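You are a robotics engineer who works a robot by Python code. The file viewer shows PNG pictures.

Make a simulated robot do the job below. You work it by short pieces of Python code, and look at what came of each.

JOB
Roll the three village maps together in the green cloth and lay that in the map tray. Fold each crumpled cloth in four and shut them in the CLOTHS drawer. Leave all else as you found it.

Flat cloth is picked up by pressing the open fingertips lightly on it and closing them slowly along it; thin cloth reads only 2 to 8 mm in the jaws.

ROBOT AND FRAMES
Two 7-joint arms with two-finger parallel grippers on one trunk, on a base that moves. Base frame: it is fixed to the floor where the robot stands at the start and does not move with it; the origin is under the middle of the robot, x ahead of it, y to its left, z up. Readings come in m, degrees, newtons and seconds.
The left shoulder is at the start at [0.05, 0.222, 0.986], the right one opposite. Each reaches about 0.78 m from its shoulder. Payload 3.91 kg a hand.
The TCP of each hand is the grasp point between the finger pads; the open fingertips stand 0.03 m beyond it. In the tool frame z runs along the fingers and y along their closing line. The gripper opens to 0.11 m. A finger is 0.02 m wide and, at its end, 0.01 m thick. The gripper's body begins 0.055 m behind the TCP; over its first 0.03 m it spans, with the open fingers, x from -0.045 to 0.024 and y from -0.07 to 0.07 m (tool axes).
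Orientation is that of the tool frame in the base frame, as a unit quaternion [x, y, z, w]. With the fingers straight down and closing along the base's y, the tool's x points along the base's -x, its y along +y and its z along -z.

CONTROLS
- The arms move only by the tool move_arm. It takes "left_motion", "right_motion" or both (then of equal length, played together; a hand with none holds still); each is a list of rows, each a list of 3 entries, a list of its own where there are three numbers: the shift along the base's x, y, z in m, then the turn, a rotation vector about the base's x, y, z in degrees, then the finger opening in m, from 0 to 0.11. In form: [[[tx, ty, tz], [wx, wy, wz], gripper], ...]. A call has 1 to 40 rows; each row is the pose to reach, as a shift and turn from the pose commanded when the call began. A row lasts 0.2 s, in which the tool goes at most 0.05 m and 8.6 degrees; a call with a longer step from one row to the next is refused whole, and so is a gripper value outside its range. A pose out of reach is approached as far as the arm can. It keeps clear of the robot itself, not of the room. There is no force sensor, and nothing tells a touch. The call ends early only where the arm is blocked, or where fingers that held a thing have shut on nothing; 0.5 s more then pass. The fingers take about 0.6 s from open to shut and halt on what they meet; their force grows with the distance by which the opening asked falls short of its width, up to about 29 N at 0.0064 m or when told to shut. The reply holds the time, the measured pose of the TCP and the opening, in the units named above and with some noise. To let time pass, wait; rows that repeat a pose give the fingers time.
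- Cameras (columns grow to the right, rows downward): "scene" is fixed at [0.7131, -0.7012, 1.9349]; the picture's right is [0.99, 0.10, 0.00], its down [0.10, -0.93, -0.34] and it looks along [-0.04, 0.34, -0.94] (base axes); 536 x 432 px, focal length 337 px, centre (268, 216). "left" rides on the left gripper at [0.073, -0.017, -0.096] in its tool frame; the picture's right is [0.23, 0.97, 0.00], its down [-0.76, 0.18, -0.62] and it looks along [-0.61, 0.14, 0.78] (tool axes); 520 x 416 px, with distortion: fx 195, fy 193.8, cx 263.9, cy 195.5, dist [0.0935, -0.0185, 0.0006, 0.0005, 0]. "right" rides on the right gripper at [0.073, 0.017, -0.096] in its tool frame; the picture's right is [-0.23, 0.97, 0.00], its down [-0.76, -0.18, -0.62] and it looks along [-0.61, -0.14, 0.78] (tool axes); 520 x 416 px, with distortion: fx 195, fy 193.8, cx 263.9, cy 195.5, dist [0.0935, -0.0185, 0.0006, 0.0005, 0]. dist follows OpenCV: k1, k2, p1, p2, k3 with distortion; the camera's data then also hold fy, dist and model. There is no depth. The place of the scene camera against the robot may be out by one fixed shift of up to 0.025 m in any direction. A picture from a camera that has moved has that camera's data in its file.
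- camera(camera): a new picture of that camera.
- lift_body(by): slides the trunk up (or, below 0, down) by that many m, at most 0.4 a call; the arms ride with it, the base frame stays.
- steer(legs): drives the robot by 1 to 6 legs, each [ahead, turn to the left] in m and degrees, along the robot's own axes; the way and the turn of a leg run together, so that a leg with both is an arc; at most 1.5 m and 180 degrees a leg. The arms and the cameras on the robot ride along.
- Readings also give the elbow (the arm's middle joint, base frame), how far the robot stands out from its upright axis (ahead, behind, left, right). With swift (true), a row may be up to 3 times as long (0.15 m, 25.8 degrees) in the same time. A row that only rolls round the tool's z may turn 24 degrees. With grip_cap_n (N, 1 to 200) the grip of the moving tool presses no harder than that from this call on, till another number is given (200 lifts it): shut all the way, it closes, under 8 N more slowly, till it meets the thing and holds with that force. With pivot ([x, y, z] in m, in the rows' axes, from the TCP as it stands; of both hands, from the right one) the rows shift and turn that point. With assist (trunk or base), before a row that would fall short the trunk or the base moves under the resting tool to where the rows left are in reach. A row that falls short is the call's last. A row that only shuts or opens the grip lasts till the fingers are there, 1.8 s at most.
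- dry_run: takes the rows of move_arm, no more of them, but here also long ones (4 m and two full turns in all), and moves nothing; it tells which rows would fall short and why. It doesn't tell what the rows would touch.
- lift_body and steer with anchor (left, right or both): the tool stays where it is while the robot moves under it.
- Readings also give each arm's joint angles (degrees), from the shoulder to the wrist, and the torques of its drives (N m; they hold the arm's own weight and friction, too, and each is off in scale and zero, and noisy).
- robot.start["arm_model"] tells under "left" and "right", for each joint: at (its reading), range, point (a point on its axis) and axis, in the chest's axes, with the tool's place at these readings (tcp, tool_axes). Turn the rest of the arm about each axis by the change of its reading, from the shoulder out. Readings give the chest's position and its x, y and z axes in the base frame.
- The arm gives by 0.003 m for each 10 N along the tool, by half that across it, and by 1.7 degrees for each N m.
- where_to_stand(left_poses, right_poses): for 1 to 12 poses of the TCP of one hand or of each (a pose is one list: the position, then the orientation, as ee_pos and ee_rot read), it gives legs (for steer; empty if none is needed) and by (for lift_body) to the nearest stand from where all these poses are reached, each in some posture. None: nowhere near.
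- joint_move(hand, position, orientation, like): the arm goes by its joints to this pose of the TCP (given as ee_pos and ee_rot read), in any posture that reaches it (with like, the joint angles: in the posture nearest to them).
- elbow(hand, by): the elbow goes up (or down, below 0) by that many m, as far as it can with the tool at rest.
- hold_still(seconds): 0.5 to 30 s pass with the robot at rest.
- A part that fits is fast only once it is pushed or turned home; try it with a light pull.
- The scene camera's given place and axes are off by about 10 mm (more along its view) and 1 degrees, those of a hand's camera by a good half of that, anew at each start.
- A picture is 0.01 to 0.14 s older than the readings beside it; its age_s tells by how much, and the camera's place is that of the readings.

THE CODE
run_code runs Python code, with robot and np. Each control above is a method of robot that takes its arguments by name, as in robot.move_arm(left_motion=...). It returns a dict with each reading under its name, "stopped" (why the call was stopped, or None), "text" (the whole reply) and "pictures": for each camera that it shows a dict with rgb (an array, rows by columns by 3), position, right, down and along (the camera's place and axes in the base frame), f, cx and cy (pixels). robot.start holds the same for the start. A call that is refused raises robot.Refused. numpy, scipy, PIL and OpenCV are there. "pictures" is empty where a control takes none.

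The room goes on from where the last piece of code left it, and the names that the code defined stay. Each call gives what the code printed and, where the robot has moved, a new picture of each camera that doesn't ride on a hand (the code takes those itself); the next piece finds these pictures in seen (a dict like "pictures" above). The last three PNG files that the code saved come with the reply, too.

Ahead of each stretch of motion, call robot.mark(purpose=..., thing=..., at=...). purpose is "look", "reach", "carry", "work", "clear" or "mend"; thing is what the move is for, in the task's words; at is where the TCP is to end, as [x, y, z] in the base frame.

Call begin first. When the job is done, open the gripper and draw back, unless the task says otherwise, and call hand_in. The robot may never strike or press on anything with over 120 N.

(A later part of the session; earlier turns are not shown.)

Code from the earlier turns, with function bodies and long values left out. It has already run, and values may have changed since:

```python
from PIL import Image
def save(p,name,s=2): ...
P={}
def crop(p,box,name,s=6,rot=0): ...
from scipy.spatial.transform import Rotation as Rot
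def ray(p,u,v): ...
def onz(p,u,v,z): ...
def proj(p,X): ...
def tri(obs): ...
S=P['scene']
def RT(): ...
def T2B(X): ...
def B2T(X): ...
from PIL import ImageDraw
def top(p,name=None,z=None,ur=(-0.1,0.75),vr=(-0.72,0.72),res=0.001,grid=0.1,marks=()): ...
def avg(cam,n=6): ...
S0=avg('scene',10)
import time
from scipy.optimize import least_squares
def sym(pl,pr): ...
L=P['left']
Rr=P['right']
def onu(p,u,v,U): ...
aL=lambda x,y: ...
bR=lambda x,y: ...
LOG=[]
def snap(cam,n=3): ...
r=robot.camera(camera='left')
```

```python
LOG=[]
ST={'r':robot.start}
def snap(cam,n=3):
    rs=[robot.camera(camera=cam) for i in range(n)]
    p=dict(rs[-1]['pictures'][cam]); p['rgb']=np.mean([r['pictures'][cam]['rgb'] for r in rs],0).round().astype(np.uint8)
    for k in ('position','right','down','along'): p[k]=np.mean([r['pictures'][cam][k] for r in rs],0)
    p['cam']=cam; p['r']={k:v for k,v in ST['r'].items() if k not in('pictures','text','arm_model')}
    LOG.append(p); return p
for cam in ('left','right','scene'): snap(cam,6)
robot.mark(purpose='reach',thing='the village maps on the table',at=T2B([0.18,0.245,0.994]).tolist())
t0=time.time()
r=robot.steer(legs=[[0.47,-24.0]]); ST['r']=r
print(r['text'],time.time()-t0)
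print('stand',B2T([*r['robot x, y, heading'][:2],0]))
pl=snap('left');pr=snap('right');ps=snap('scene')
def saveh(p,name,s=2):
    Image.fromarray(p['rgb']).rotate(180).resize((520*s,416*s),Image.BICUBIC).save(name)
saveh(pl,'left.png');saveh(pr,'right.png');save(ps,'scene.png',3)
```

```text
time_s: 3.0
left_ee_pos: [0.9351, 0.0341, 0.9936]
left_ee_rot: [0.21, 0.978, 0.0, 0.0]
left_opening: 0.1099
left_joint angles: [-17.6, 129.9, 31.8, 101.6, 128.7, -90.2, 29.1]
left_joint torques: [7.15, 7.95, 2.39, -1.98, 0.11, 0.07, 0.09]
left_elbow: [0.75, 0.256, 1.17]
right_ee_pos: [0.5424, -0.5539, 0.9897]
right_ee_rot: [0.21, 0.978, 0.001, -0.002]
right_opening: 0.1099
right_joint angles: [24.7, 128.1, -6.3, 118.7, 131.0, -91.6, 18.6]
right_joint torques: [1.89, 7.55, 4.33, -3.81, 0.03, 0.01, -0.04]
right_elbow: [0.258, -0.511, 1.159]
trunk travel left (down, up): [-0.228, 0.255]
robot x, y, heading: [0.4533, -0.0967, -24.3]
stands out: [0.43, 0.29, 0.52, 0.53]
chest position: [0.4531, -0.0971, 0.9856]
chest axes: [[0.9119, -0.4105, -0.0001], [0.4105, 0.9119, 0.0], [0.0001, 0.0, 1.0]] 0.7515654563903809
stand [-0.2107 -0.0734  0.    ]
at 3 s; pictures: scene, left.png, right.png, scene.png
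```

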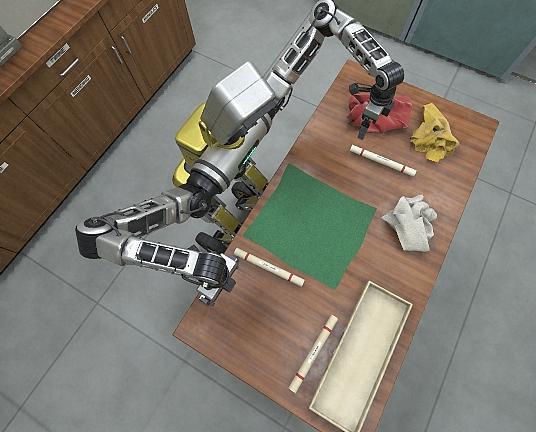

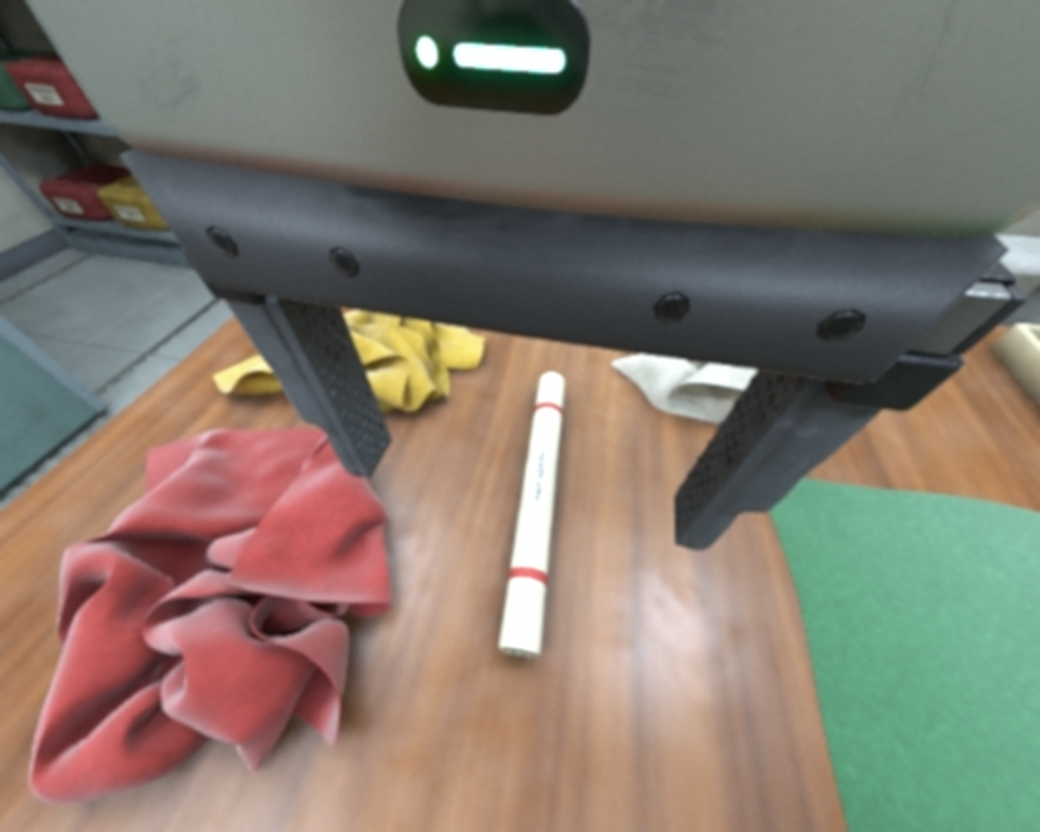

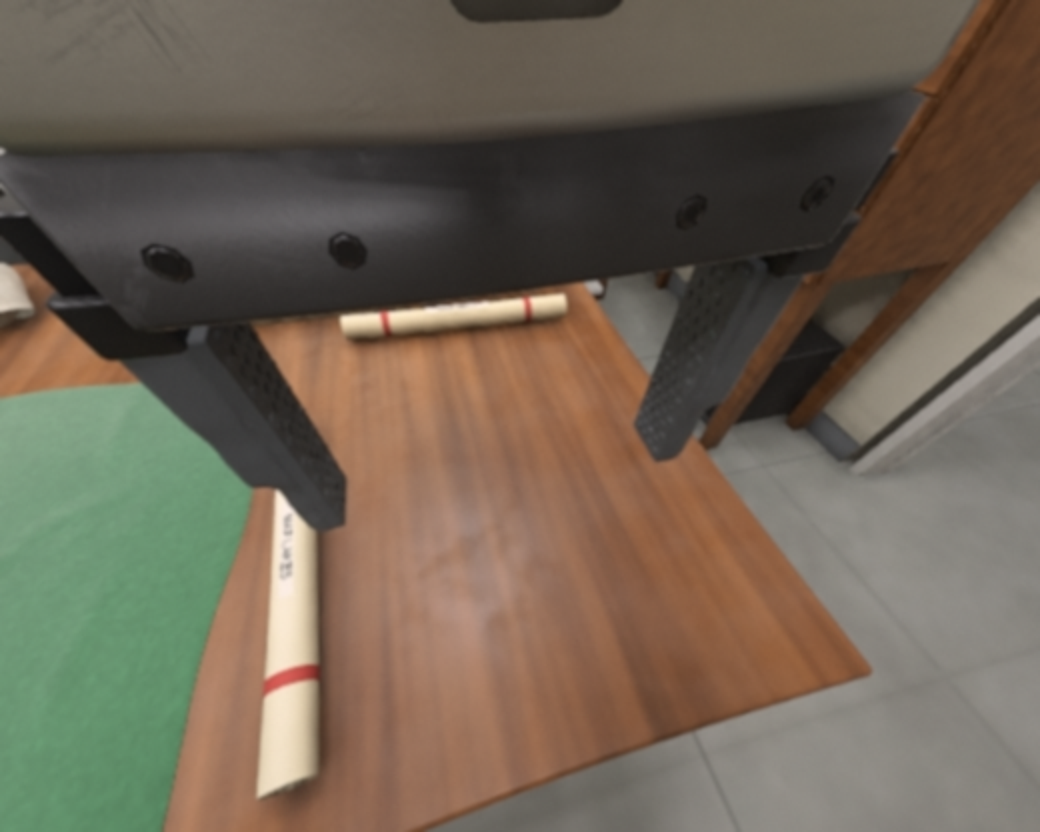

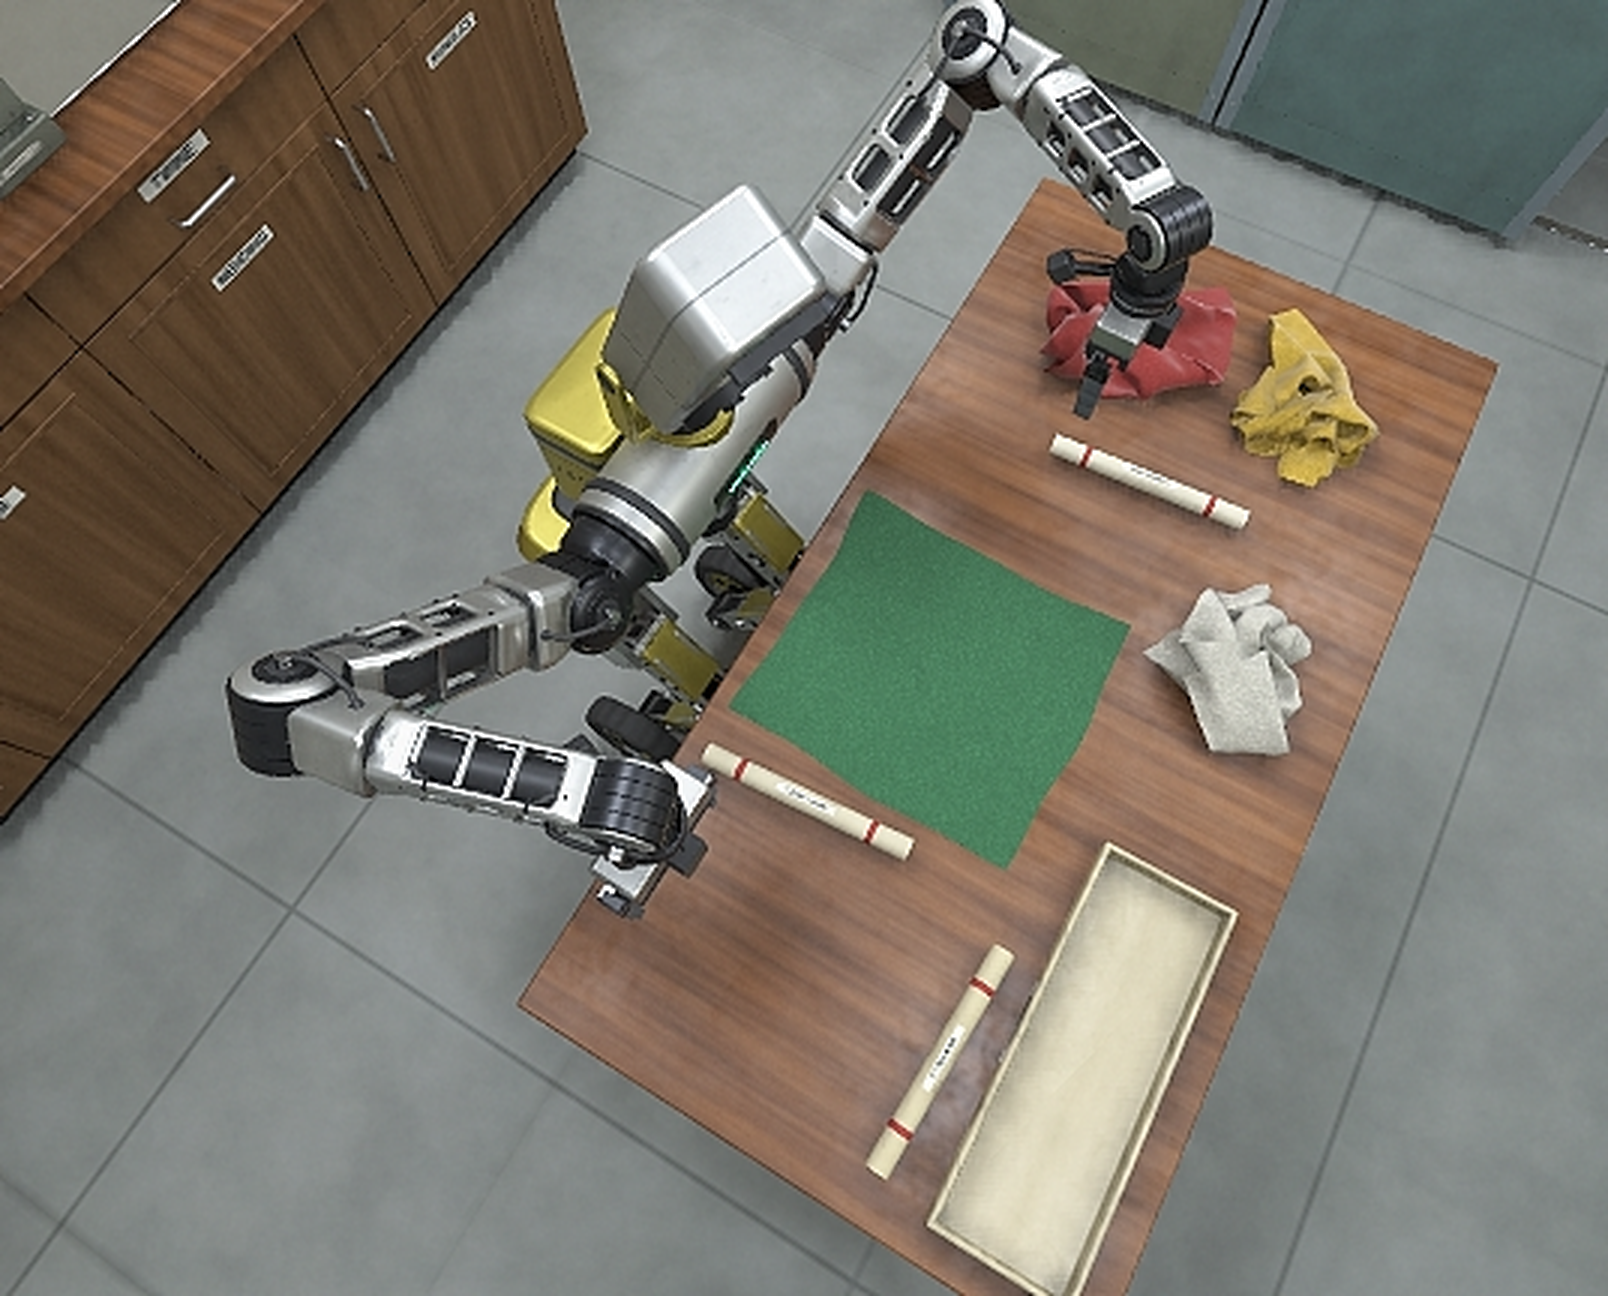

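```python
top(pl,'a.png',ur=(-0.05,0.65),vr=(-0.2,0.7))
top(pr,'b.png',ur=(-0.05,0.65),vr=(-0.72,0.1))
H=lambda x,y:(519.5-(x+0.5)/2,415.5-(y+0.5)/2)   # from the turned 2x hand picture to raw px
Sx=lambda x,y,s=3:((x+0.5)/s-0.5,(y+0.5)/s-0.5)
def T3(obs):
    X,e=tri(obs); return B2T(X),e
print('A band near',T3([(ps,*Sx(1087,456)),(pl,*H(528,573))]))
print('A band far',T3([(ps,*Sx(1211,506)),(pl,*H(548,405))]))
print('B band near',T3([(ps,*Sx(741,769)),(pr,*H(291,677))]))
print('tNR',T3([(ps,*Sx(519,1003)),(pr,*H(871,671))]))
print('tNR hand only',T3([(P['right'],226/2,425/2),(pr,*H(871,671))]))
```

```text
A band near (array([0.232 , 0.2467, 0.7853]), [0.0202, 0.0202])
A band far (array([0.4094, 0.2607, 0.7836]), [0.0125, 0.0125])
B band near (array([ 0.0652, -0.3107,  0.7685]), [0.0079, 0.0079])
tNR (array([-0.0112, -0.6621,  0.7896]), [0.0105, 0.0105])
tNR hand only (array([-0.0205, -0.6545,  0.8021]), [0.0026, 0.0026])
at 3 s; pictures: a.png, b.png
```

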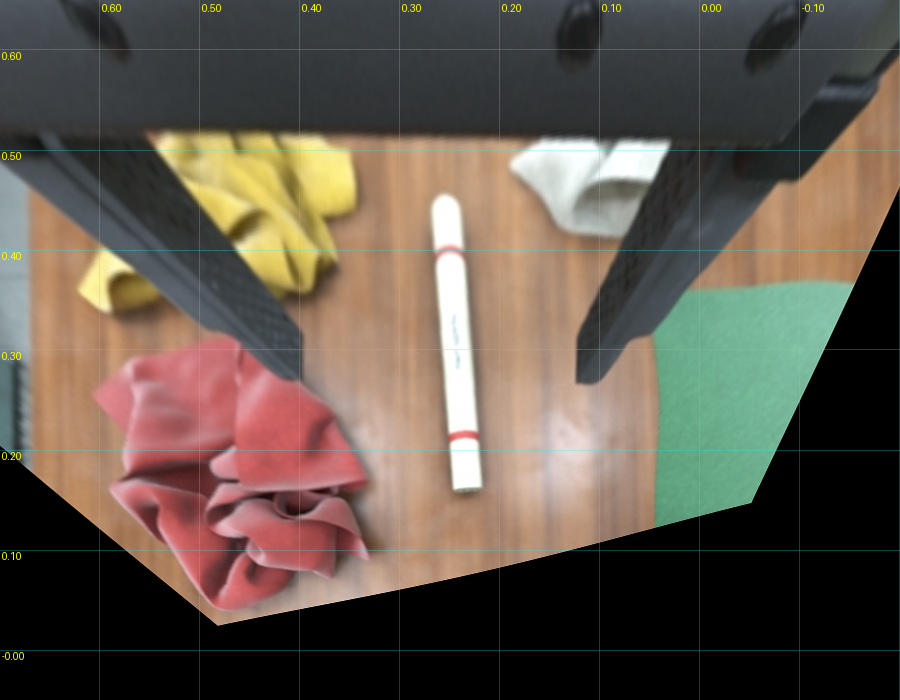

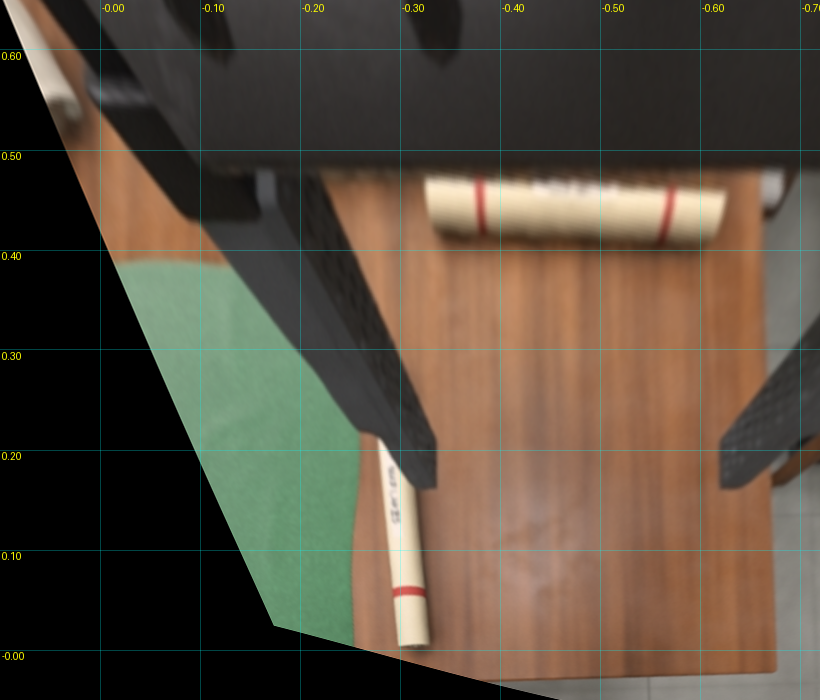

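```python
def toolpose(p,h=None):
    h=h or p['cam']; r=p['r']; return np.array(r[h+'_ee_pos']),Rot.from_quat(r[h+'_ee_rot']).as_matrix()
for p in (pl,pr):
    t,R=toolpose(p); print(p['cam'],(p['position']-t)@R,p['right']@R,p['down']@R,p['along']@R)
def overlay(p,name,box=(60,80,460,260),s=4):
    t,R=toolpose(p); w=p['r'][p['cam']+'_opening']/2
    I=Image.fromarray(p['rgb']).crop(box); I=I.resize((I.width*s,I.height*s),Image.BICUBIC)
    I=Image.fromarray((255*(np.array(I)/255.)**0.6).astype(np.uint8)); d=ImageDraw.Draw(I)
    for sg in (1,-1):
        for seg in ([[.01,w,.03],[-.01,w,.03]],[[.01,w,.03],[.01,w,-.05]],[[-.01,w,.03],[-.01,w,-.05]],[[.01,w,.03],[.01,w+.01,.03]]):
            a=np.linspace(*np.array(seg)*[1,sg,1],10); uv=(proj(p,a@R.T+t)+0.5-box[:2])*s
            d.line([tuple(q) for q in uv],fill=(255,0,0))
    I.save(name)
overlay(pl,'a.png');overlay(pr,'b.png')
```

```text
left [ 0.072  -0.0171 -0.0951] [0.2286 0.9736 0.0002] [-0.761   0.1788 -0.6236] [-0.607   0.1425  0.7818]
right [ 0.0737  0.0169 -0.0956] [-0.2254  0.9742 -0.0012] [-0.7608 -0.1769 -0.6244] [-0.6085 -0.1398  0.7811]
at 3 s; pictures: a.png, b.png
```

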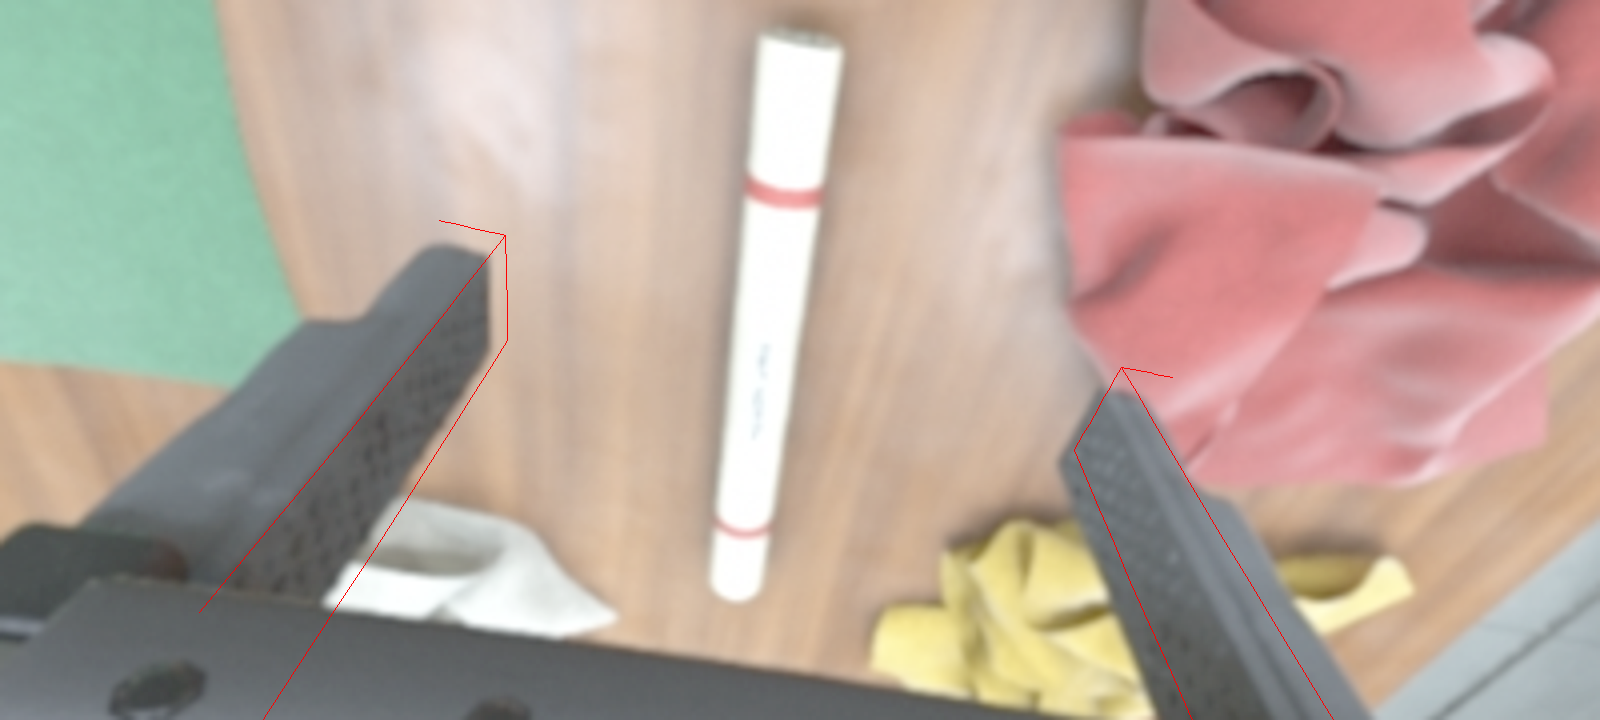

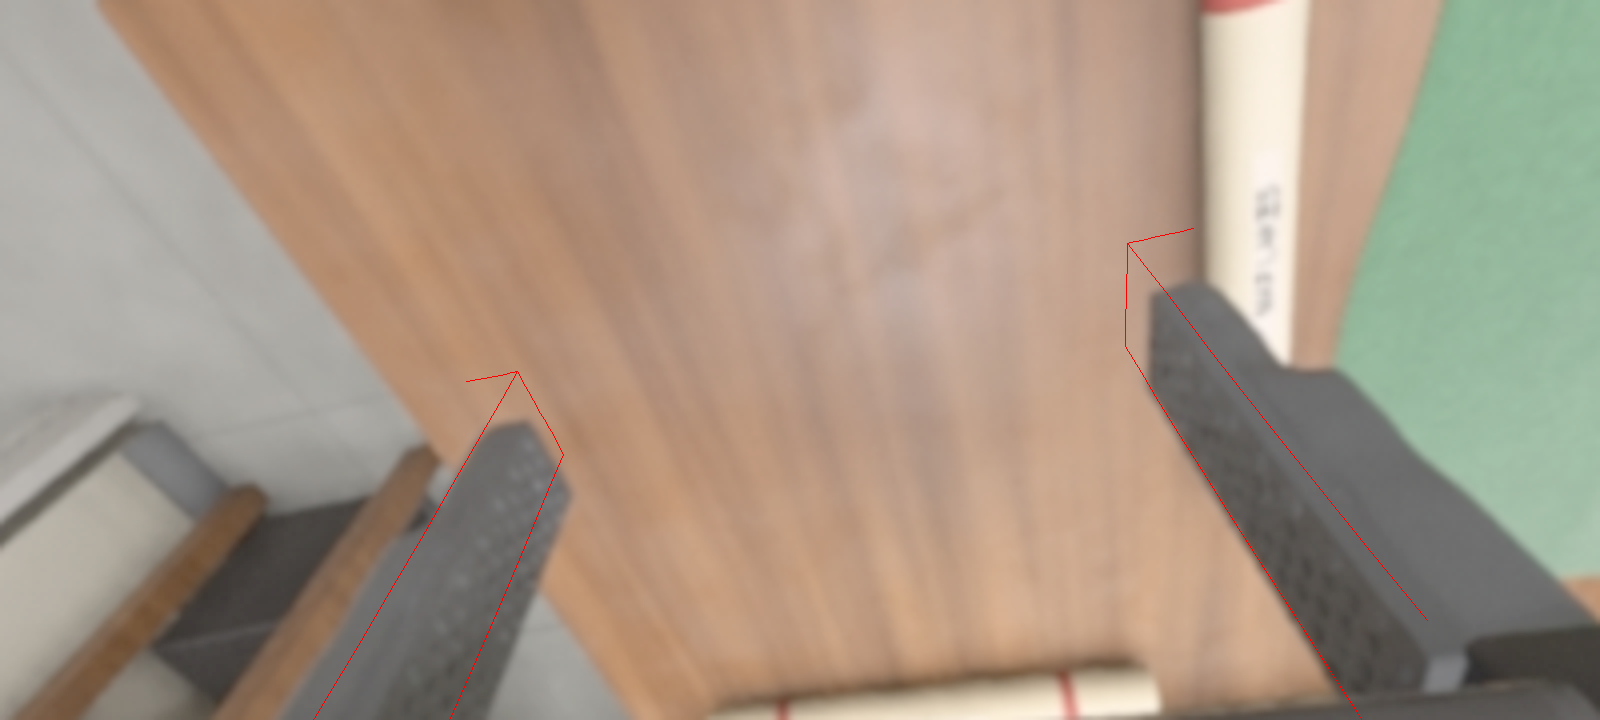

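```python
from scipy.interpolate import PchipInterpolator, CubicHermiteSpline
R0=np.diag([-1.,1,-1])
def rx(a): return Rot.from_euler('x',a,degrees=True).as_matrix()
def ry(a): return Rot.from_euler('y',a,degrees=True).as_matrix()
def rz(a): return Rot.from_euler('z',a,degrees=True).as_matrix()
def ori(yaw=0,pitch=0,roll=0):  # table frame; pitch>0: fingers point ahead; roll>0: fingers point left
    return ry(-pitch)@rx(roll)@rz(yaw)@R0
def meas(h,r=None):
    r=r or ST['r']; return B2T(r[h+'_ee_pos']),RT().T@Rot.from_quat(r[h+'_ee_rot']).as_matrix(),r[h+'_opening']
CMD={}
def sync(hs=('left','right')):
    for h in hs:
        p,R,o=meas(h); CMD[h]=[p,R,CMD[h][2] if h in CMD else 0.11]
sync()
def W(p=None,R=None,o=None,v=None,n=None): return dict(p=p,R=R,o=o,v=v,n=n)
def plan(left=None,right=None,v=0.035,w=6.5):
    hs={h:x for h,x in (('left',left),('right',right)) if x is not None}
    N=max(len(x) for x in hs.values()); K={}; dur=np.zeros(N)
    for h,x in hs.items():
        x=list(x)+[W()]*(N-len(x)); k=[list(CMD[h])]
        for i,q in enumerate(x):
            a=k[-1]; b=[a[0] if q['p'] is None else np.array(q['p'],float),a[1] if q['R'] is None else q['R'],a[2] if q['o'] is None else q['o']]; k.append(b)
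            d=max(np.linalg.norm(b[0]-a[0])/(q['v'] or v),np.degrees(Rot.from_matrix(b[1]@a[1].T).magnitude())/w,abs(b[2]-a[2])/0.035,q['n'] or 0,0.3)
            dur[i]=max(dur[i],d)
        K[h]=k
    sc=1.0
    while True:
        t=np.r_[0,np.cumsum(dur)]*sc; n=max(1,int(np.ceil(t[-1]-1e-6))); t*=n/t[-1]; ts=np.arange(1,n+1); out={}; ok=True
        for h,k in K.items():
            qs=[Rot.from_matrix(a[1]).as_quat() for a in k]
            for i in range(1,len(qs)):
                if qs[i]@qs[i-1]<0: qs[i]=-qs[i]
            Y=np.array([np.r_[a[0],q,a[2]] for a,q in zip(k,qs)])
            D=PchipInterpolator(t,Y).derivative()(t); D[0]=0.5*(Y[1]-Y[0])/(t[1]-t[0]); D[-1]=0.4*(Y[-1]-Y[-2])/(t[-1]-t[-2])
            Z=CubicHermiteSpline(t,Y,D)(ts)
            seq=[(z[:3],Rot.from_quat(z[3:7]).as_matrix(),float(np.clip(z[7],0,0.11))) for z in Z]; out[h]=seq
            pr_=k[0]
            for s in seq:
                if np.linalg.norm(s[0]-pr_[0])>0.048 or np.degrees(Rot.from_matrix(s[1]@pr_[1].T).magnitude())>8.3: ok=False
                pr_=s
        if ok: return out
        sc*=1.05
def rows(h,seq):
    p0,Rc,_=CMD[h]
    return [[(RT()@(p-p0)).tolist(),(RT()@Rot.from_matrix(R@Rc.T).as_rotvec(degrees=True)).tolist(),round(o,5)] for p,R,o in seq]
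def status():
    r=ST['r']
    for h in ('left','right'):
        p,R,o=meas(h); e=p-CMD[h][0]; a=np.degrees(Rot.from_matrix(R@CMD[h][1].T).magnitude())
        print(h,p,'err mm',np.round(e*1000,1),'deg %.1f'%a,'open %.4f'%o,'q',r[h+'_joint angles'],'el',np.round(B2T(r[h+'_elbow']),2))
    print('t',r['time_s'],'stopped',r['stopped'],'chest',np.round(B2T(r['chest position']),4))
def run(out,quiet=False,**kw):
    n=len(next(iter(out.values())))
    for i in range(0,n,40):
        r=robot.move_arm(**{h+'_motion':rows(h,s[i:i+40]) for h,s in out.items()},**kw); ST['r']=r
        for h,s in out.items(): CMD[h]=list(s[i:i+40][-1])
        extra=[k for k in r if k not in robot.start]
        if r['stopped'] or extra: print('!!',r['stopped'],{k:r[k] for k in extra})
        if r['stopped']:
            status(); sync(out.keys()); raise RuntimeError('stopped')
    if not quiet: status()
    return r
def go(left=None,right=None,v=0.035,w=6.5,quiet=False,**kw): return run(plan(left,right,v,w),quiet,**kw)
def dry(left=None,right=None,v=0.045,w=8):
    out=plan(left,right,v,w); n=len(next(iter(out.values()))); idx=np.unique(np.linspace(0,n-1,min(n,40)).round().astype(int))
    r=robot.dry_run(**{h+'_motion':rows(h,[s[i] for i in idx]) for h,s in out.items()}); print(n,'rows;',r['text']); return r
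def mark(purpose,thing,p): robot.mark(purpose=purpose,thing=thing,at=[round(float(x),4) for x in T2B(p)])
dry(left=[W([0.30,0.243,0.89],ori(3),0.07)],right=[W([0.14,-0.305,0.89],ori(3),0.07)])
dry(right=[W([0.40,-0.48,0.815],ori(90,0),0.07)])
dry(right=[W([0.40,-0.48,0.815],ori(-90,0),0.07)])
dry(right=[W([0.54,-0.40,0.84],ori(90,50),0.07)])
dry(right=[W([0.2,-0.18,0.83],ori(90,-50),0.07)],left=[W([0.2,0,0.83],ori(-90,-50),0.07)])
dry(right=[W([0.2,-0.18,0.83],ori(90,50),0.07)],left=[W([0.2,0,0.83],ori(-90,50),0.07)])
dry(right=[W([0.04,-0.2,0.81],ori(90,0),0.07)],left=[W([0.04,0.01,0.81],ori(-90,0),0.07)])
```

```text
6 rows; every row is in reach
15 rows; right hand would fall short: row 13, 14, 15 (row 13: joint 1, 2 at its end (1 is at the shoulder); short by 0.012 m and 3.0 degrees; no clear posture reaches the last pose from here; it does with the base 0.1 m ahead and 0.0 to the left; it does with the tool turned by [-6.0, -14.0, 0.0] degrees about the base axes; with assist the robot looks for a place from which the rows are in reach)
15 rows; right hand would fall short: row 13, 14, 15 (row 13: joint 1, 2 at its end (1 is at the shoulder); short by 0.011 m and 2.0 degrees; no clear posture reaches the last pose from here; it does with the base 0.1 m ahead and 0.0 to the left; it does with the tool turned by [-6.0, -14.0, 0.0] degrees about the base axes; with assist the robot looks for a place from which the rows are in reach)
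17 rows; right hand would fall short: row 15, 16, 17 (row 15: joint 1, 2 at its end (1 is at the shoulder); short by 0.023 m and 4.0 degrees; another posture of the arm reaches the last pose; with assist the robot looks for a place from which the rows are in reach)
17 rows; left hand would fall short: row 11, 12, 13, 14, 15, 16, 17 (row 11: joint 1, 2 at its end (1 is at the shoulder); short by 0.008 m and 3.0 degrees; another posture of the arm reaches the last pose; with assist the robot looks for a place from which the rows are in reach)
right hand would fall short: row 13, 14, 15, 16, 17 (row 13: joint 1, 2 at its end (1 is at the shoulder); short by 0.017 m and 5.0 degrees; another posture of the arm reaches the last pose; with assist the robot looks for a place from which the rows are in reach)
17 rows; left hand would fall short: row 14, 15, 16, 17 (row 14: joint 1, 2 at its end (1 is at the shoulder); short by 0.01 m and 3.0 degrees; another posture of the arm reaches the last pose; with assist the robot looks for a place from which the rows are in reach)
right hand would fall short: row 17 (row 17: joint 1, 2 at its end (1 is at the shoulder); short by 0.009 m and 2.0 degrees; another posture of the arm reaches the last pose; with assist the robot looks for a place from which the rows are in reach)
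15 rows; left hand would fall short: row 15 (row 15: joint 1, 2 at its end (1 is at the shoulder); short by 0.012 m and 3.0 degrees; another posture of the arm reaches the last pose; with assist the robot looks for a place from which the rows are in reach)
right hand would fall short: row 11, 12 (row 11: joint 4 at its end (1 is at the shoulder); short by 0.024 m and 7.0 degrees; another posture of the arm reaches the last pose; with assist the robot looks for a place from which the rows are in reach)
at 3 s; pictures: scene
```

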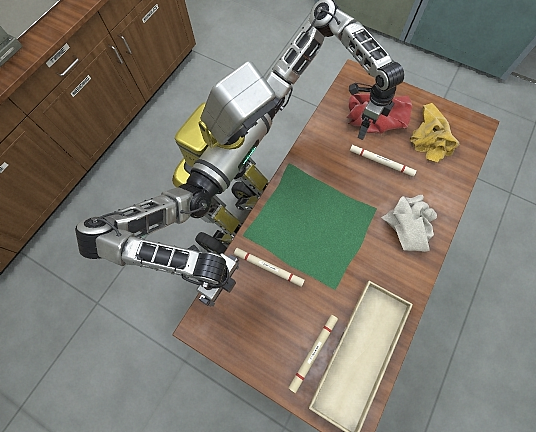

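```python
AM=robot.start['arm_model']
def fk(h,q,allp=False):
    m=AM[h]; R=np.eye(3); t=np.zeros(3); pts=[]
    for i in range(7):
        a=np.array(m['axis'][i]); a=a/np.linalg.norm(a); p=np.array(m['point'][i]); pts.append(R@p+t)
        Ri=Rot.from_rotvec(a*np.radians(q[i]-m['at'][i])).as_matrix(); t=t+R@(p-Ri@p); R=R@Ri
    P_=R@np.array(m['tcp'])+t; RR=R@np.array(m['tool_axes']).T
    return (P_,RR,np.array(pts)) if allp else (P_,RR)
def chest(r=None):
    r=r or ST['r']; return B2T(r['chest position']),RT().T@np.array(r['chest axes']).T
def stand(u,v,z,hd): return np.array([u,v,z]),rz(hd)
def ik(h,p,R,q0,ch=None,ez=None):
    c,Rc=ch or chest(); pl_=Rc.T@(np.array(p)-c); Rl=Rc.T@R; lo,hi=np.array(AM[h]['range']).T
    def f(q):
        P_,RR,pts=fk(h,q,True); e=np.r_[(P_-pl_)*1000,Rot.from_matrix(Rot.from_matrix(RR).as_matrix()@Rl.T).as_rotvec(degrees=True)*3]
        return np.r_[e,(q-q0)*0.002,0 if ez is None else (pts[3,2]-ez)*10]
    s=least_squares(f,np.clip(q0,lo+1,hi-1),bounds=(lo,hi)); P_,RR,pts=fk(h,s.x,True)
    return s.x,np.linalg.norm(s.fun[:6]),Rc@pts[3]+c
for h in ('left','right'):
    c,Rc=chest(); P_,RR=fk(h,ST['r'][h+'_joint angles']); print(Rc@P_+c,meas(h)[0])
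    print(fk(h,np.zeros(7),True))
import itertools
for h,p,R in (('left',[0.30,0.243,0.89],ori(3)),('right',[0.14,-0.305,0.89],ori(3))):
    for ez in (0.1,0.05,0,-0.05,-0.1):
        best=None
        for q3 in (-90,90):
          for q5 in (-90,90):
            q,e,el=ik(h,p,R,np.array([80,50,q3,90,q5,-90,0.]),ez=ez)
            if e<1 and q[1]<90 and q[5]<0: print(h,ez,q.round(0),el.round(2))
```

```text
[0.1762 0.2422 0.9934] [0.1763 0.2421 0.9936]
(array([ 0.05  ,  0.2222, -0.7755]), array([[-1.    , -0.0001, -0.    ],
       [-0.0001,  1.    , -0.    ],
       [ 0.    , -0.    , -1.    ]]), array([[ 0.05  ,  0.1578,  0.    ],
       [ 0.05  ,  0.2222,  0.    ],
       [ 0.05  ,  0.2222, -0.0893],
       [ 0.07  ,  0.2222, -0.2976],
       [ 0.05  ,  0.2222, -0.3897],
       [ 0.05  ,  0.2223, -0.5855],
       [ 0.05  ,  0.2223, -0.6405]]))
[ 0.0567 -0.455   0.9898] [ 0.0567 -0.4548  0.9897]
(array([ 0.05  , -0.2223, -0.7756]), array([[-1.    ,  0.    ,  0.0001],
       [ 0.    ,  1.    , -0.0001],
       [-0.0001, -0.0001, -1.    ]]), array([[ 0.05  , -0.1578,  0.    ],
       [ 0.05  , -0.2222,  0.    ],
       [ 0.05  , -0.2222, -0.0893],
       [ 0.07  , -0.2222, -0.2976],
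       [ 0.05  , -0.2222, -0.3897],
       [ 0.05  , -0.2223, -0.5856],
       [ 0.0499, -0.2223, -0.6406]]))
left 0.1 [ 119.   47. -118.   78.  110.  -88.   29.] [0.03 0.35 1.08]
left 0.1 [ 120.   47. -119.   78.  111.  -88.   29.] [0.03 0.35 1.08]
left 0.1 [ 119.  -23.  118.   78. -119.  -82.  -44.] [0.09 0.05 1.11]
left 0.1 [ 119.   47. -118.   78.  110.  -88.   29.] [0.03 0.35 1.08]
left 0.05 [104.  50. -93.  78.  97. -99.  32.] [0.04 0.36 1.03]
left 0.05 [104.  50. -94.  78.  98. -98.  32.] [0.04 0.36 1.04]
left 0.05 [ 119.  -23.  118.   78. -119.  -82.  -44.] [0.09 0.05 1.11]
left 0.05 [103.  50. -92.  78.  97. -99.  32.] [0.04 0.36 1.03]
left 0 [  88.   48.  -67.   78.   84. -110.   32.] [0.05 0.36 0.98]
left 0 [  88.   48.  -69.   78.   85. -109.   32.] [0.05 0.36 0.99]
left 0 [ 119.  -23.  118.   78. -119.  -82.  -44.] [0.09 0.05 1.11]
left 0 [  87.   48.  -67.   78.   84. -110.   32.] [0.05 0.36 0.98]
left -0.05 [  81.   46.  -56.   78.   77. -115.   31.] [0.06 0.35 0.96]
left -0.05 [  81.   46.  -56.   78.   77. -115.   31.] [0.06 0.35 0.96]
left -0.05 [ 119.  -23.  118.   78. -119.  -82.  -44.] [0.09 0.05 1.11]
left -0.05 [  81.   46.  -56.   78.   77. -115.   31.] [0.06 0.35 0.96]
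left -0.1 [  81.   46.  -56.   78.   77. -115.   31.] [0.06 0.35 0.96]
left -0.1 [  81.   46.  -56.   78.   77. -115.   31.] [0.06 0.35 0.96]
left -0.1 [ 119.  -23.  118.   78. -119.  -82.  -44.] [0.09 0.05 1.11]
left -0.1 [  81.   46.  -56.   78.   77. -115.   31.] [0.06 0.35 0.96]
right 0.1 [ 128.   59. -114.  123.  111.  -88.   56.] [-0.02 -0.54  1.08]
right 0.1 [ 128.   59. -115.  123.  111.  -88.   56.] [-0.02 -0.54  1.08]
right 0.1 [ 127.   59. -113.  123.  111.  -88.   56.] [-0.02 -0.54  1.08]
right 0.05 [108.  61. -90. 123. 105. -98.  59.] [-0.01 -0.55  1.03]
right 0.05 [108.  61. -91. 123. 106. -98.  59.] [-0.01 -0.55  1.04]
right 0.05 [106.  61. -89. 123. 105. -99.  59.] [-0.01 -0.55  1.03]
right 0 [  87.   59.  -67.  123.  101. -108.   62.] [ 0.01 -0.54  0.99]
right 0 [  87.   59.  -67.  123.  101. -108.   62.] [ 0.01 -0.54  0.99]
right 0 [  86.   59.  -65.  123.  100. -109.   62.] [ 0.01 -0.54  0.98]
right -0.05 [  77.   56.  -54.  123.   98. -115.   63.] [ 0.02 -0.53  0.96]
right -0.05 [  77.   56.  -54.  123.   98. -115.   63.] [ 0.02 -0.53  0.96]
right -0.05 [  77.   56.  -54.  123.   98. -115.   63.] [ 0.02 -0.53  0.96]
right -0.1 [  77.   56.  -54.  123.   98. -115.   63.] [ 0.02 -0.53  0.96]
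right -0.1 [  77.   56.  -54.  123.   98. -115.   63.] [ 0.02 -0.53  0.96]
right -0.1 [  77.   56.  -54.  123.   98. -115.   63.] [ 0.02 -0.53  0.96]
at 3 s; pictures: none, as the robot has not moved
```

```python
def axes0(h):
    m=AM[h]; R=np.eye(3); out=[]
    for i in range(7):
        a=np.array(m['axis'][i]); a/=np.linalg.norm(a); out.append(np.round(R@a)); R=R@Rot.from_rotvec(a*np.radians(-m['at'][i])).as_matrix()
    return np.array(out)
AX={h:axes0(h) for h in AM}; print(AX)
def wrap(a): return (a+180)%360-180
def iks(h,p,R,ch=None,n=120):
    c,Rc=ch or chest(); sg=1 if h=='left' else -1; A=AX[h]
    pl_=Rc.T@(np.array(p)-c); Rl=Rc.T@R; w=pl_-0.19*Rl[:,2]-np.array([0.05,sg*0.2222,0]); d=np.linalg.norm(w)
    e=np.array([0.02,0,-0.2976]); f=np.array([-0.02,0,-0.2879])
    g=np.linspace(8,144,300); ds=np.linalg.norm(e+Rot.from_rotvec(np.outer(np.radians(g),A[3])).apply(f),axis=1)
    if d>ds.max() or d<ds.min(): return np.zeros((0,7)),np.zeros((0,3))
    q4=np.interp(-d,-ds,g); R4=Rot.from_rotvec(A[3]*np.radians(q4)); w0=e+R4.apply(f)
    Ra=Rot.align_vectors([w],[w0])[0]; Ru=Rot.from_rotvec(np.outer(np.linspace(0,2*np.pi,n,endpoint=False),w/d))*Ra
    E=Ru.as_euler('YXZ',degrees=True); Rw=(Ru*R4).inv()*Rot.from_matrix(Rl@R0.T); F=Rw.as_euler('ZYZ',degrees=True); el=(Ru.apply(e)+[0.05,sg*0.2222,0])@Rc.T+c
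    lo,hi=np.array(AM[h]['range']).T; Q=[];EL=[]
    for E_ in (E,np.c_[E[:,0]+180,180-E[:,1],E[:,2]+180]):
        for F_ in (F,np.c_[F[:,0]+180,-F[:,1],F[:,2]+180]):
            q=wrap(np.c_[E_*[A[0,1],A[1,0],A[2,2]],np.full(n,q4),F_*[A[4,2],A[5,1],A[6,2]]])
            ok=np.all((q>=lo)&(q<=hi),1); Q.append(q[ok]);EL.append(el[ok])
    return np.vstack(Q),np.vstack(EL)
def marg(h,Q):
    lo,hi=np.array(AM[h]['range']).T; m=np.minimum(Q-lo,hi-Q); return m
def best(h,p,R,ch=None,br=2):
    Q,EL=iks(h,p,R,ch); k=(Q[:,5]<0)&(Q[:,4]>-20)&((Q[:,1]<90) if br==2 else (Q[:,1]>90))&(EL[:,2]>0.87)
    if not k.any(): return None
    Q=Q[k];EL=EL[k]; m=np.delete(marg(h,Q),3,1).min(1); i=m.argmax(); return round(m[i]),Q[i].round(),EL[i].round(2)
b=best('left',[0.30,0.243,0.89],ori(3)); print(b,chest()[1]@fk('left',b[1])[0]+chest()[0])
keys=[('right',[0.40,-0.48,0.815],ori(90,10)),('right',[0.40,-0.48,0.815],ori(-90,10)),('right',[0.17,-0.095,0.82],ori(90)),('right',[0.17,-0.095,0.82],ori(-90)),('left',[0.17,-0.095,0.82],ori(90)),('left',[0.17,-0.095,0.82],ori(-90)),
('right',[0.03,-0.2,0.81],ori(90)),('left',[0.03,0.01,0.81],ori(-90)),('right',[0.2,-0.18,0.83],ori(90,-45)),('right',[0.15,-0.18,0.83],ori(90,45)),('right',[0.54,-0.40,0.84],ori(90,50))]
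for z in (0.986,1.05,1.12):
    print(z)
    for h,p,R in keys: print('  ',h,p,[ (lambda b: b and (b[0],b[1].astype(int).tolist()))(best(h,p,R,stand(-0.2107,-0.0734,z,0),br)) for br in (1,2)])
```

```text
{'left': array([[ 0., -1.,  0.],
       [ 1.,  0., -0.],
       [-0., -0.,  1.],
       [ 0., -1., -0.],
       [ 0., -0.,  1.],
       [ 0., -1., -0.],
       [ 0.,  0.,  1.]]), 'right': array([[ 0., -1.,  0.],
       [-1.,  0., -0.],
       [ 0., -0., -1.],
       [ 0., -1.,  0.],
       [ 0., -0., -1.],
       [ 0., -1.,  0.],
       [ 0., -0., -1.]])}
(27, array([ 119.,   47., -118.,   78.,  110.,  -88.,   29.]), array([0.03, 0.35, 1.08])) [0.3028 0.2425 0.8912]
0.986
   right [0.4, -0.48, 0.815] [None, (38, [98, 40, -107, 43, 102, -77, -88])]
   right [0.4, -0.48, 0.815] [None, (38, [98, 40, -107, 43, 102, -77, 92])]
   right [0.17, -0.095, 0.82] [None, (39, [111, 18, -108, 105, 107, -74, -8])]
   right [0.17, -0.095, 0.82] [None, (13, [133, 4, -134, 105, 134, -51, 157])]
   left [0.17, -0.095, 0.82] [None, (15, [133, -3, -132, 99, 139, -52, 157])]
   left [0.17, -0.095, 0.82] [None, (34, [105, 11, -102, 99, 103, -79, -5])]
   right [0.03, -0.2, 0.81] [None, None]
   left [0.03, 0.01, 0.81] [None, (41, [111, 30, -104, 140, 99, -74, 17])]
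   right [0.2, -0.18, 0.83] [None, (12, [108, 13, -128, 68, 150, -103, -51])]
   right [0.15, -0.18, 0.83] [None, None]
   right [0.54, -0.4, 0.84] [None, (53, [88, 30, -91, 39, 79, -38, -75])]
1.05
   right [0.4, -0.48, 0.815] [None, (43, [89, 39, -101, 42, 98, -72, -88])]
   right [0.4, -0.48, 0.815] [None, (43, [89, 39, -101, 42, 98, -72, 92])]
   right [0.17, -0.095, 0.82] [None, (40, [98, 18, -106, 105, 94, -75, -5])]
   right [0.17, -0.095, 0.82] [None, (9, [126, 1, -138, 105, 127, -43, 162])]
   left [0.17, -0.095, 0.82] [None, (10, [125, -7, -137, 98, 133, -44, 161])]
   left [0.17, -0.095, 0.82] [None, (34, [92, 11, -100, 98, 91, -80, -3])]
   right [0.03, -0.2, 0.81] [None, None]
   left [0.03, 0.01, 0.81] [None, (38, [95, 30, -107, 139, 81, -77, 20])]
   right [0.2, -0.18, 0.83] [None, (17, [100, 12, -129, 65, 146, -98, -53])]
   right [0.15, -0.18, 0.83] [None, (25, [98, 30, -121, 142, 32, -90, 32])]
   right [0.54, -0.4, 0.84] [None, (50, [81, 27, -91, 34, 79, -31, -77])]
1.12
   right [0.4, -0.48, 0.815] [None, (49, [79, 36, -96, 34, 95, -66, -92])]
   right [0.4, -0.48, 0.815] [None, (49, [79, 36, -96, 34, 95, -66, 88])]
   right [0.17, -0.095, 0.82] [None, (41, [86, 18, -106, 101, 82, -74, -5])]
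   right [0.17, -0.095, 0.82] [None, (9, [51, 15, -66, 101, 54, -106, 162])]
   left [0.17, -0.095, 0.82] [None, (8, [51, 7, -66, 95, 51, -107, 163])]
   left [0.17, -0.095, 0.82] [None, (34, [79, 11, -98, 95, 78, -81, -4])]
   right [0.03, -0.2, 0.81] [None, (36, [79, 41, -111, 139, 63, -78, 12])]
   left [0.03, 0.01, 0.81] [None, (36, [79, 30, -110, 134, 65, -79, 18])]
   right [0.2, -0.18, 0.83] [None, (20, [89, 10, -127, 58, 139, -95, -55])]
   right [0.15, -0.18, 0.83] [None, (24, [82, 31, -123, 135, 16, -90, 29])]
   right [0.54, -0.4, 0.84] [None, (39, [74, 16, -91, 12, 101, -24, -100])]
at 3 s; pictures: none, as the robot has not moved
```

```python
def jm(h,p,R,like=None):
    kw={} if like is None else dict(like=[float(x) for x in like])
    r=robot.joint_move(hand=h,position=T2B(p).tolist(),orientation=Rot.from_matrix(RT()@R).as_quat().tolist(),**kw); ST['r']=r
    CMD[h]=[np.array(p,float),R,CMD[h][2]]; status(); return r
pA=[0.29,0.245,0.93]; pB=[0.125,-0.305,0.93]
mark('reach','village map (left)',pA)
r=robot.lift_body(by=0.11); ST['r']=r; sync(); status(); print(r['stands out'])
snap('left');snap('right');snap('scene')
b=best('left',pA,ori(3)); print(b)
jm('left',pA,ori(3),b[1])
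```

```text
left [0.1768 0.2421 1.1031] err mm [0. 0. 0.] deg 0.0 open 0.1099 q [-17.6, 129.9, 31.8, 101.6, 128.7, -90.2, 29.1] el [-0.08  0.37  1.28]
right [ 0.057  -0.4548  1.0989] err mm [0. 0. 0.] deg 0.0 open 0.1099 q [24.7, 128.2, -6.4, 118.8, 131.0, -91.4, 18.5] el [-0.22 -0.53  1.27]
t 4.9 stopped None chest [-0.2103 -0.0737  1.0951]
[0.43, 0.29, 0.52, 0.53]
(32, array([ 109.,   52., -114.,   85.,  103.,  -83.,   33.]), array([0.03, 0.37, 1.15]))
left [0.2902 0.2451 0.9295] err mm [ 0.2  0.1 -0.5] deg 0.3 open 0.1099 q [106.0, 52.4, -109.4, 84.3, 100.5, -84.6, 32.8] el [0.03 0.37 1.14]
right [ 0.057  -0.4549  1.0993] err mm [-0.1 -0.1  0.4] deg 0.2 open 0.1099 q [24.7, 128.0, -6.3, 118.8, 130.9, -91.6, 18.6] el [-0.22 -0.53  1.27]
t 9.4 stopped None chest [-0.2103 -0.0739  1.0957]
at 9 s; pictures: scene
```

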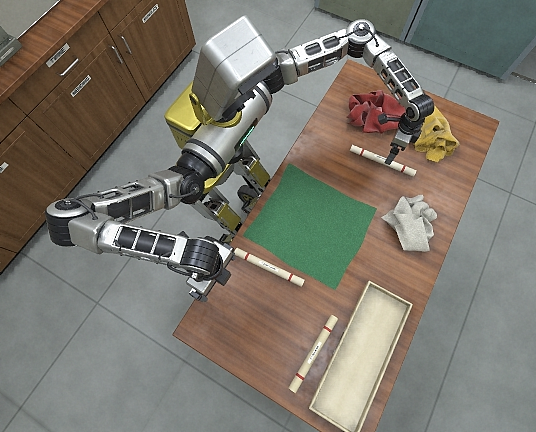

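```python
snap('left');snap('scene')
mark('reach','village map (beside the green cloth)',pB)
b=best('right',pB,ori(3)); print(b)
jm('right',pB,ori(3),b[1])
pl=snap('left',5);pr=snap('right',5);ps=snap('scene',6)
saveh(pl,'left.png');saveh(pr,'right.png');save(ps,'scene.png',3)
print([(i,p['cam'],p['r']['time_s']) for i,p in enumerate(LOG)])
```

```text
(32, array([ 113.,   63., -111.,  129.,   98.,  -83.,   61.]), array([-0.02, -0.55,  1.15]))
left [0.2903 0.245  0.9299] err mm [ 0.3  0.  -0.1] deg 0.3 open 0.1099 q [105.5, 52.5, -108.5, 84.3, 100.1, -85.0, 32.9] el [0.03 0.37 1.14]
right [ 0.1255 -0.3045  0.9304] err mm [0.5 0.5 0.4] deg 0.1 open 0.1099 q [108.9, 63.3, -105.7, 129.1, 97.3, -85.8, 61.0] el [-0.02 -0.55  1.14]
t 12.9 stopped None chest [-0.2104 -0.0737  1.0956]
[(0, 'left', 0.0), (1, 'right', 0.0), (2, 'scene', 0.0), (3, 'left', 3.0), (4, 'right', 3.0), (5, 'scene', 3.0), (6, 'left', 4.9), (7, 'right', 4.9), (8, 'scene', 4.9), (9, 'left', 9.4), (10, 'scene', 9.4), (11, 'left', 12.9), (12, 'right', 12.9), (13, 'scene', 12.9)]
at 13 s; pictures: scene, left.png, right.png, scene.png
```

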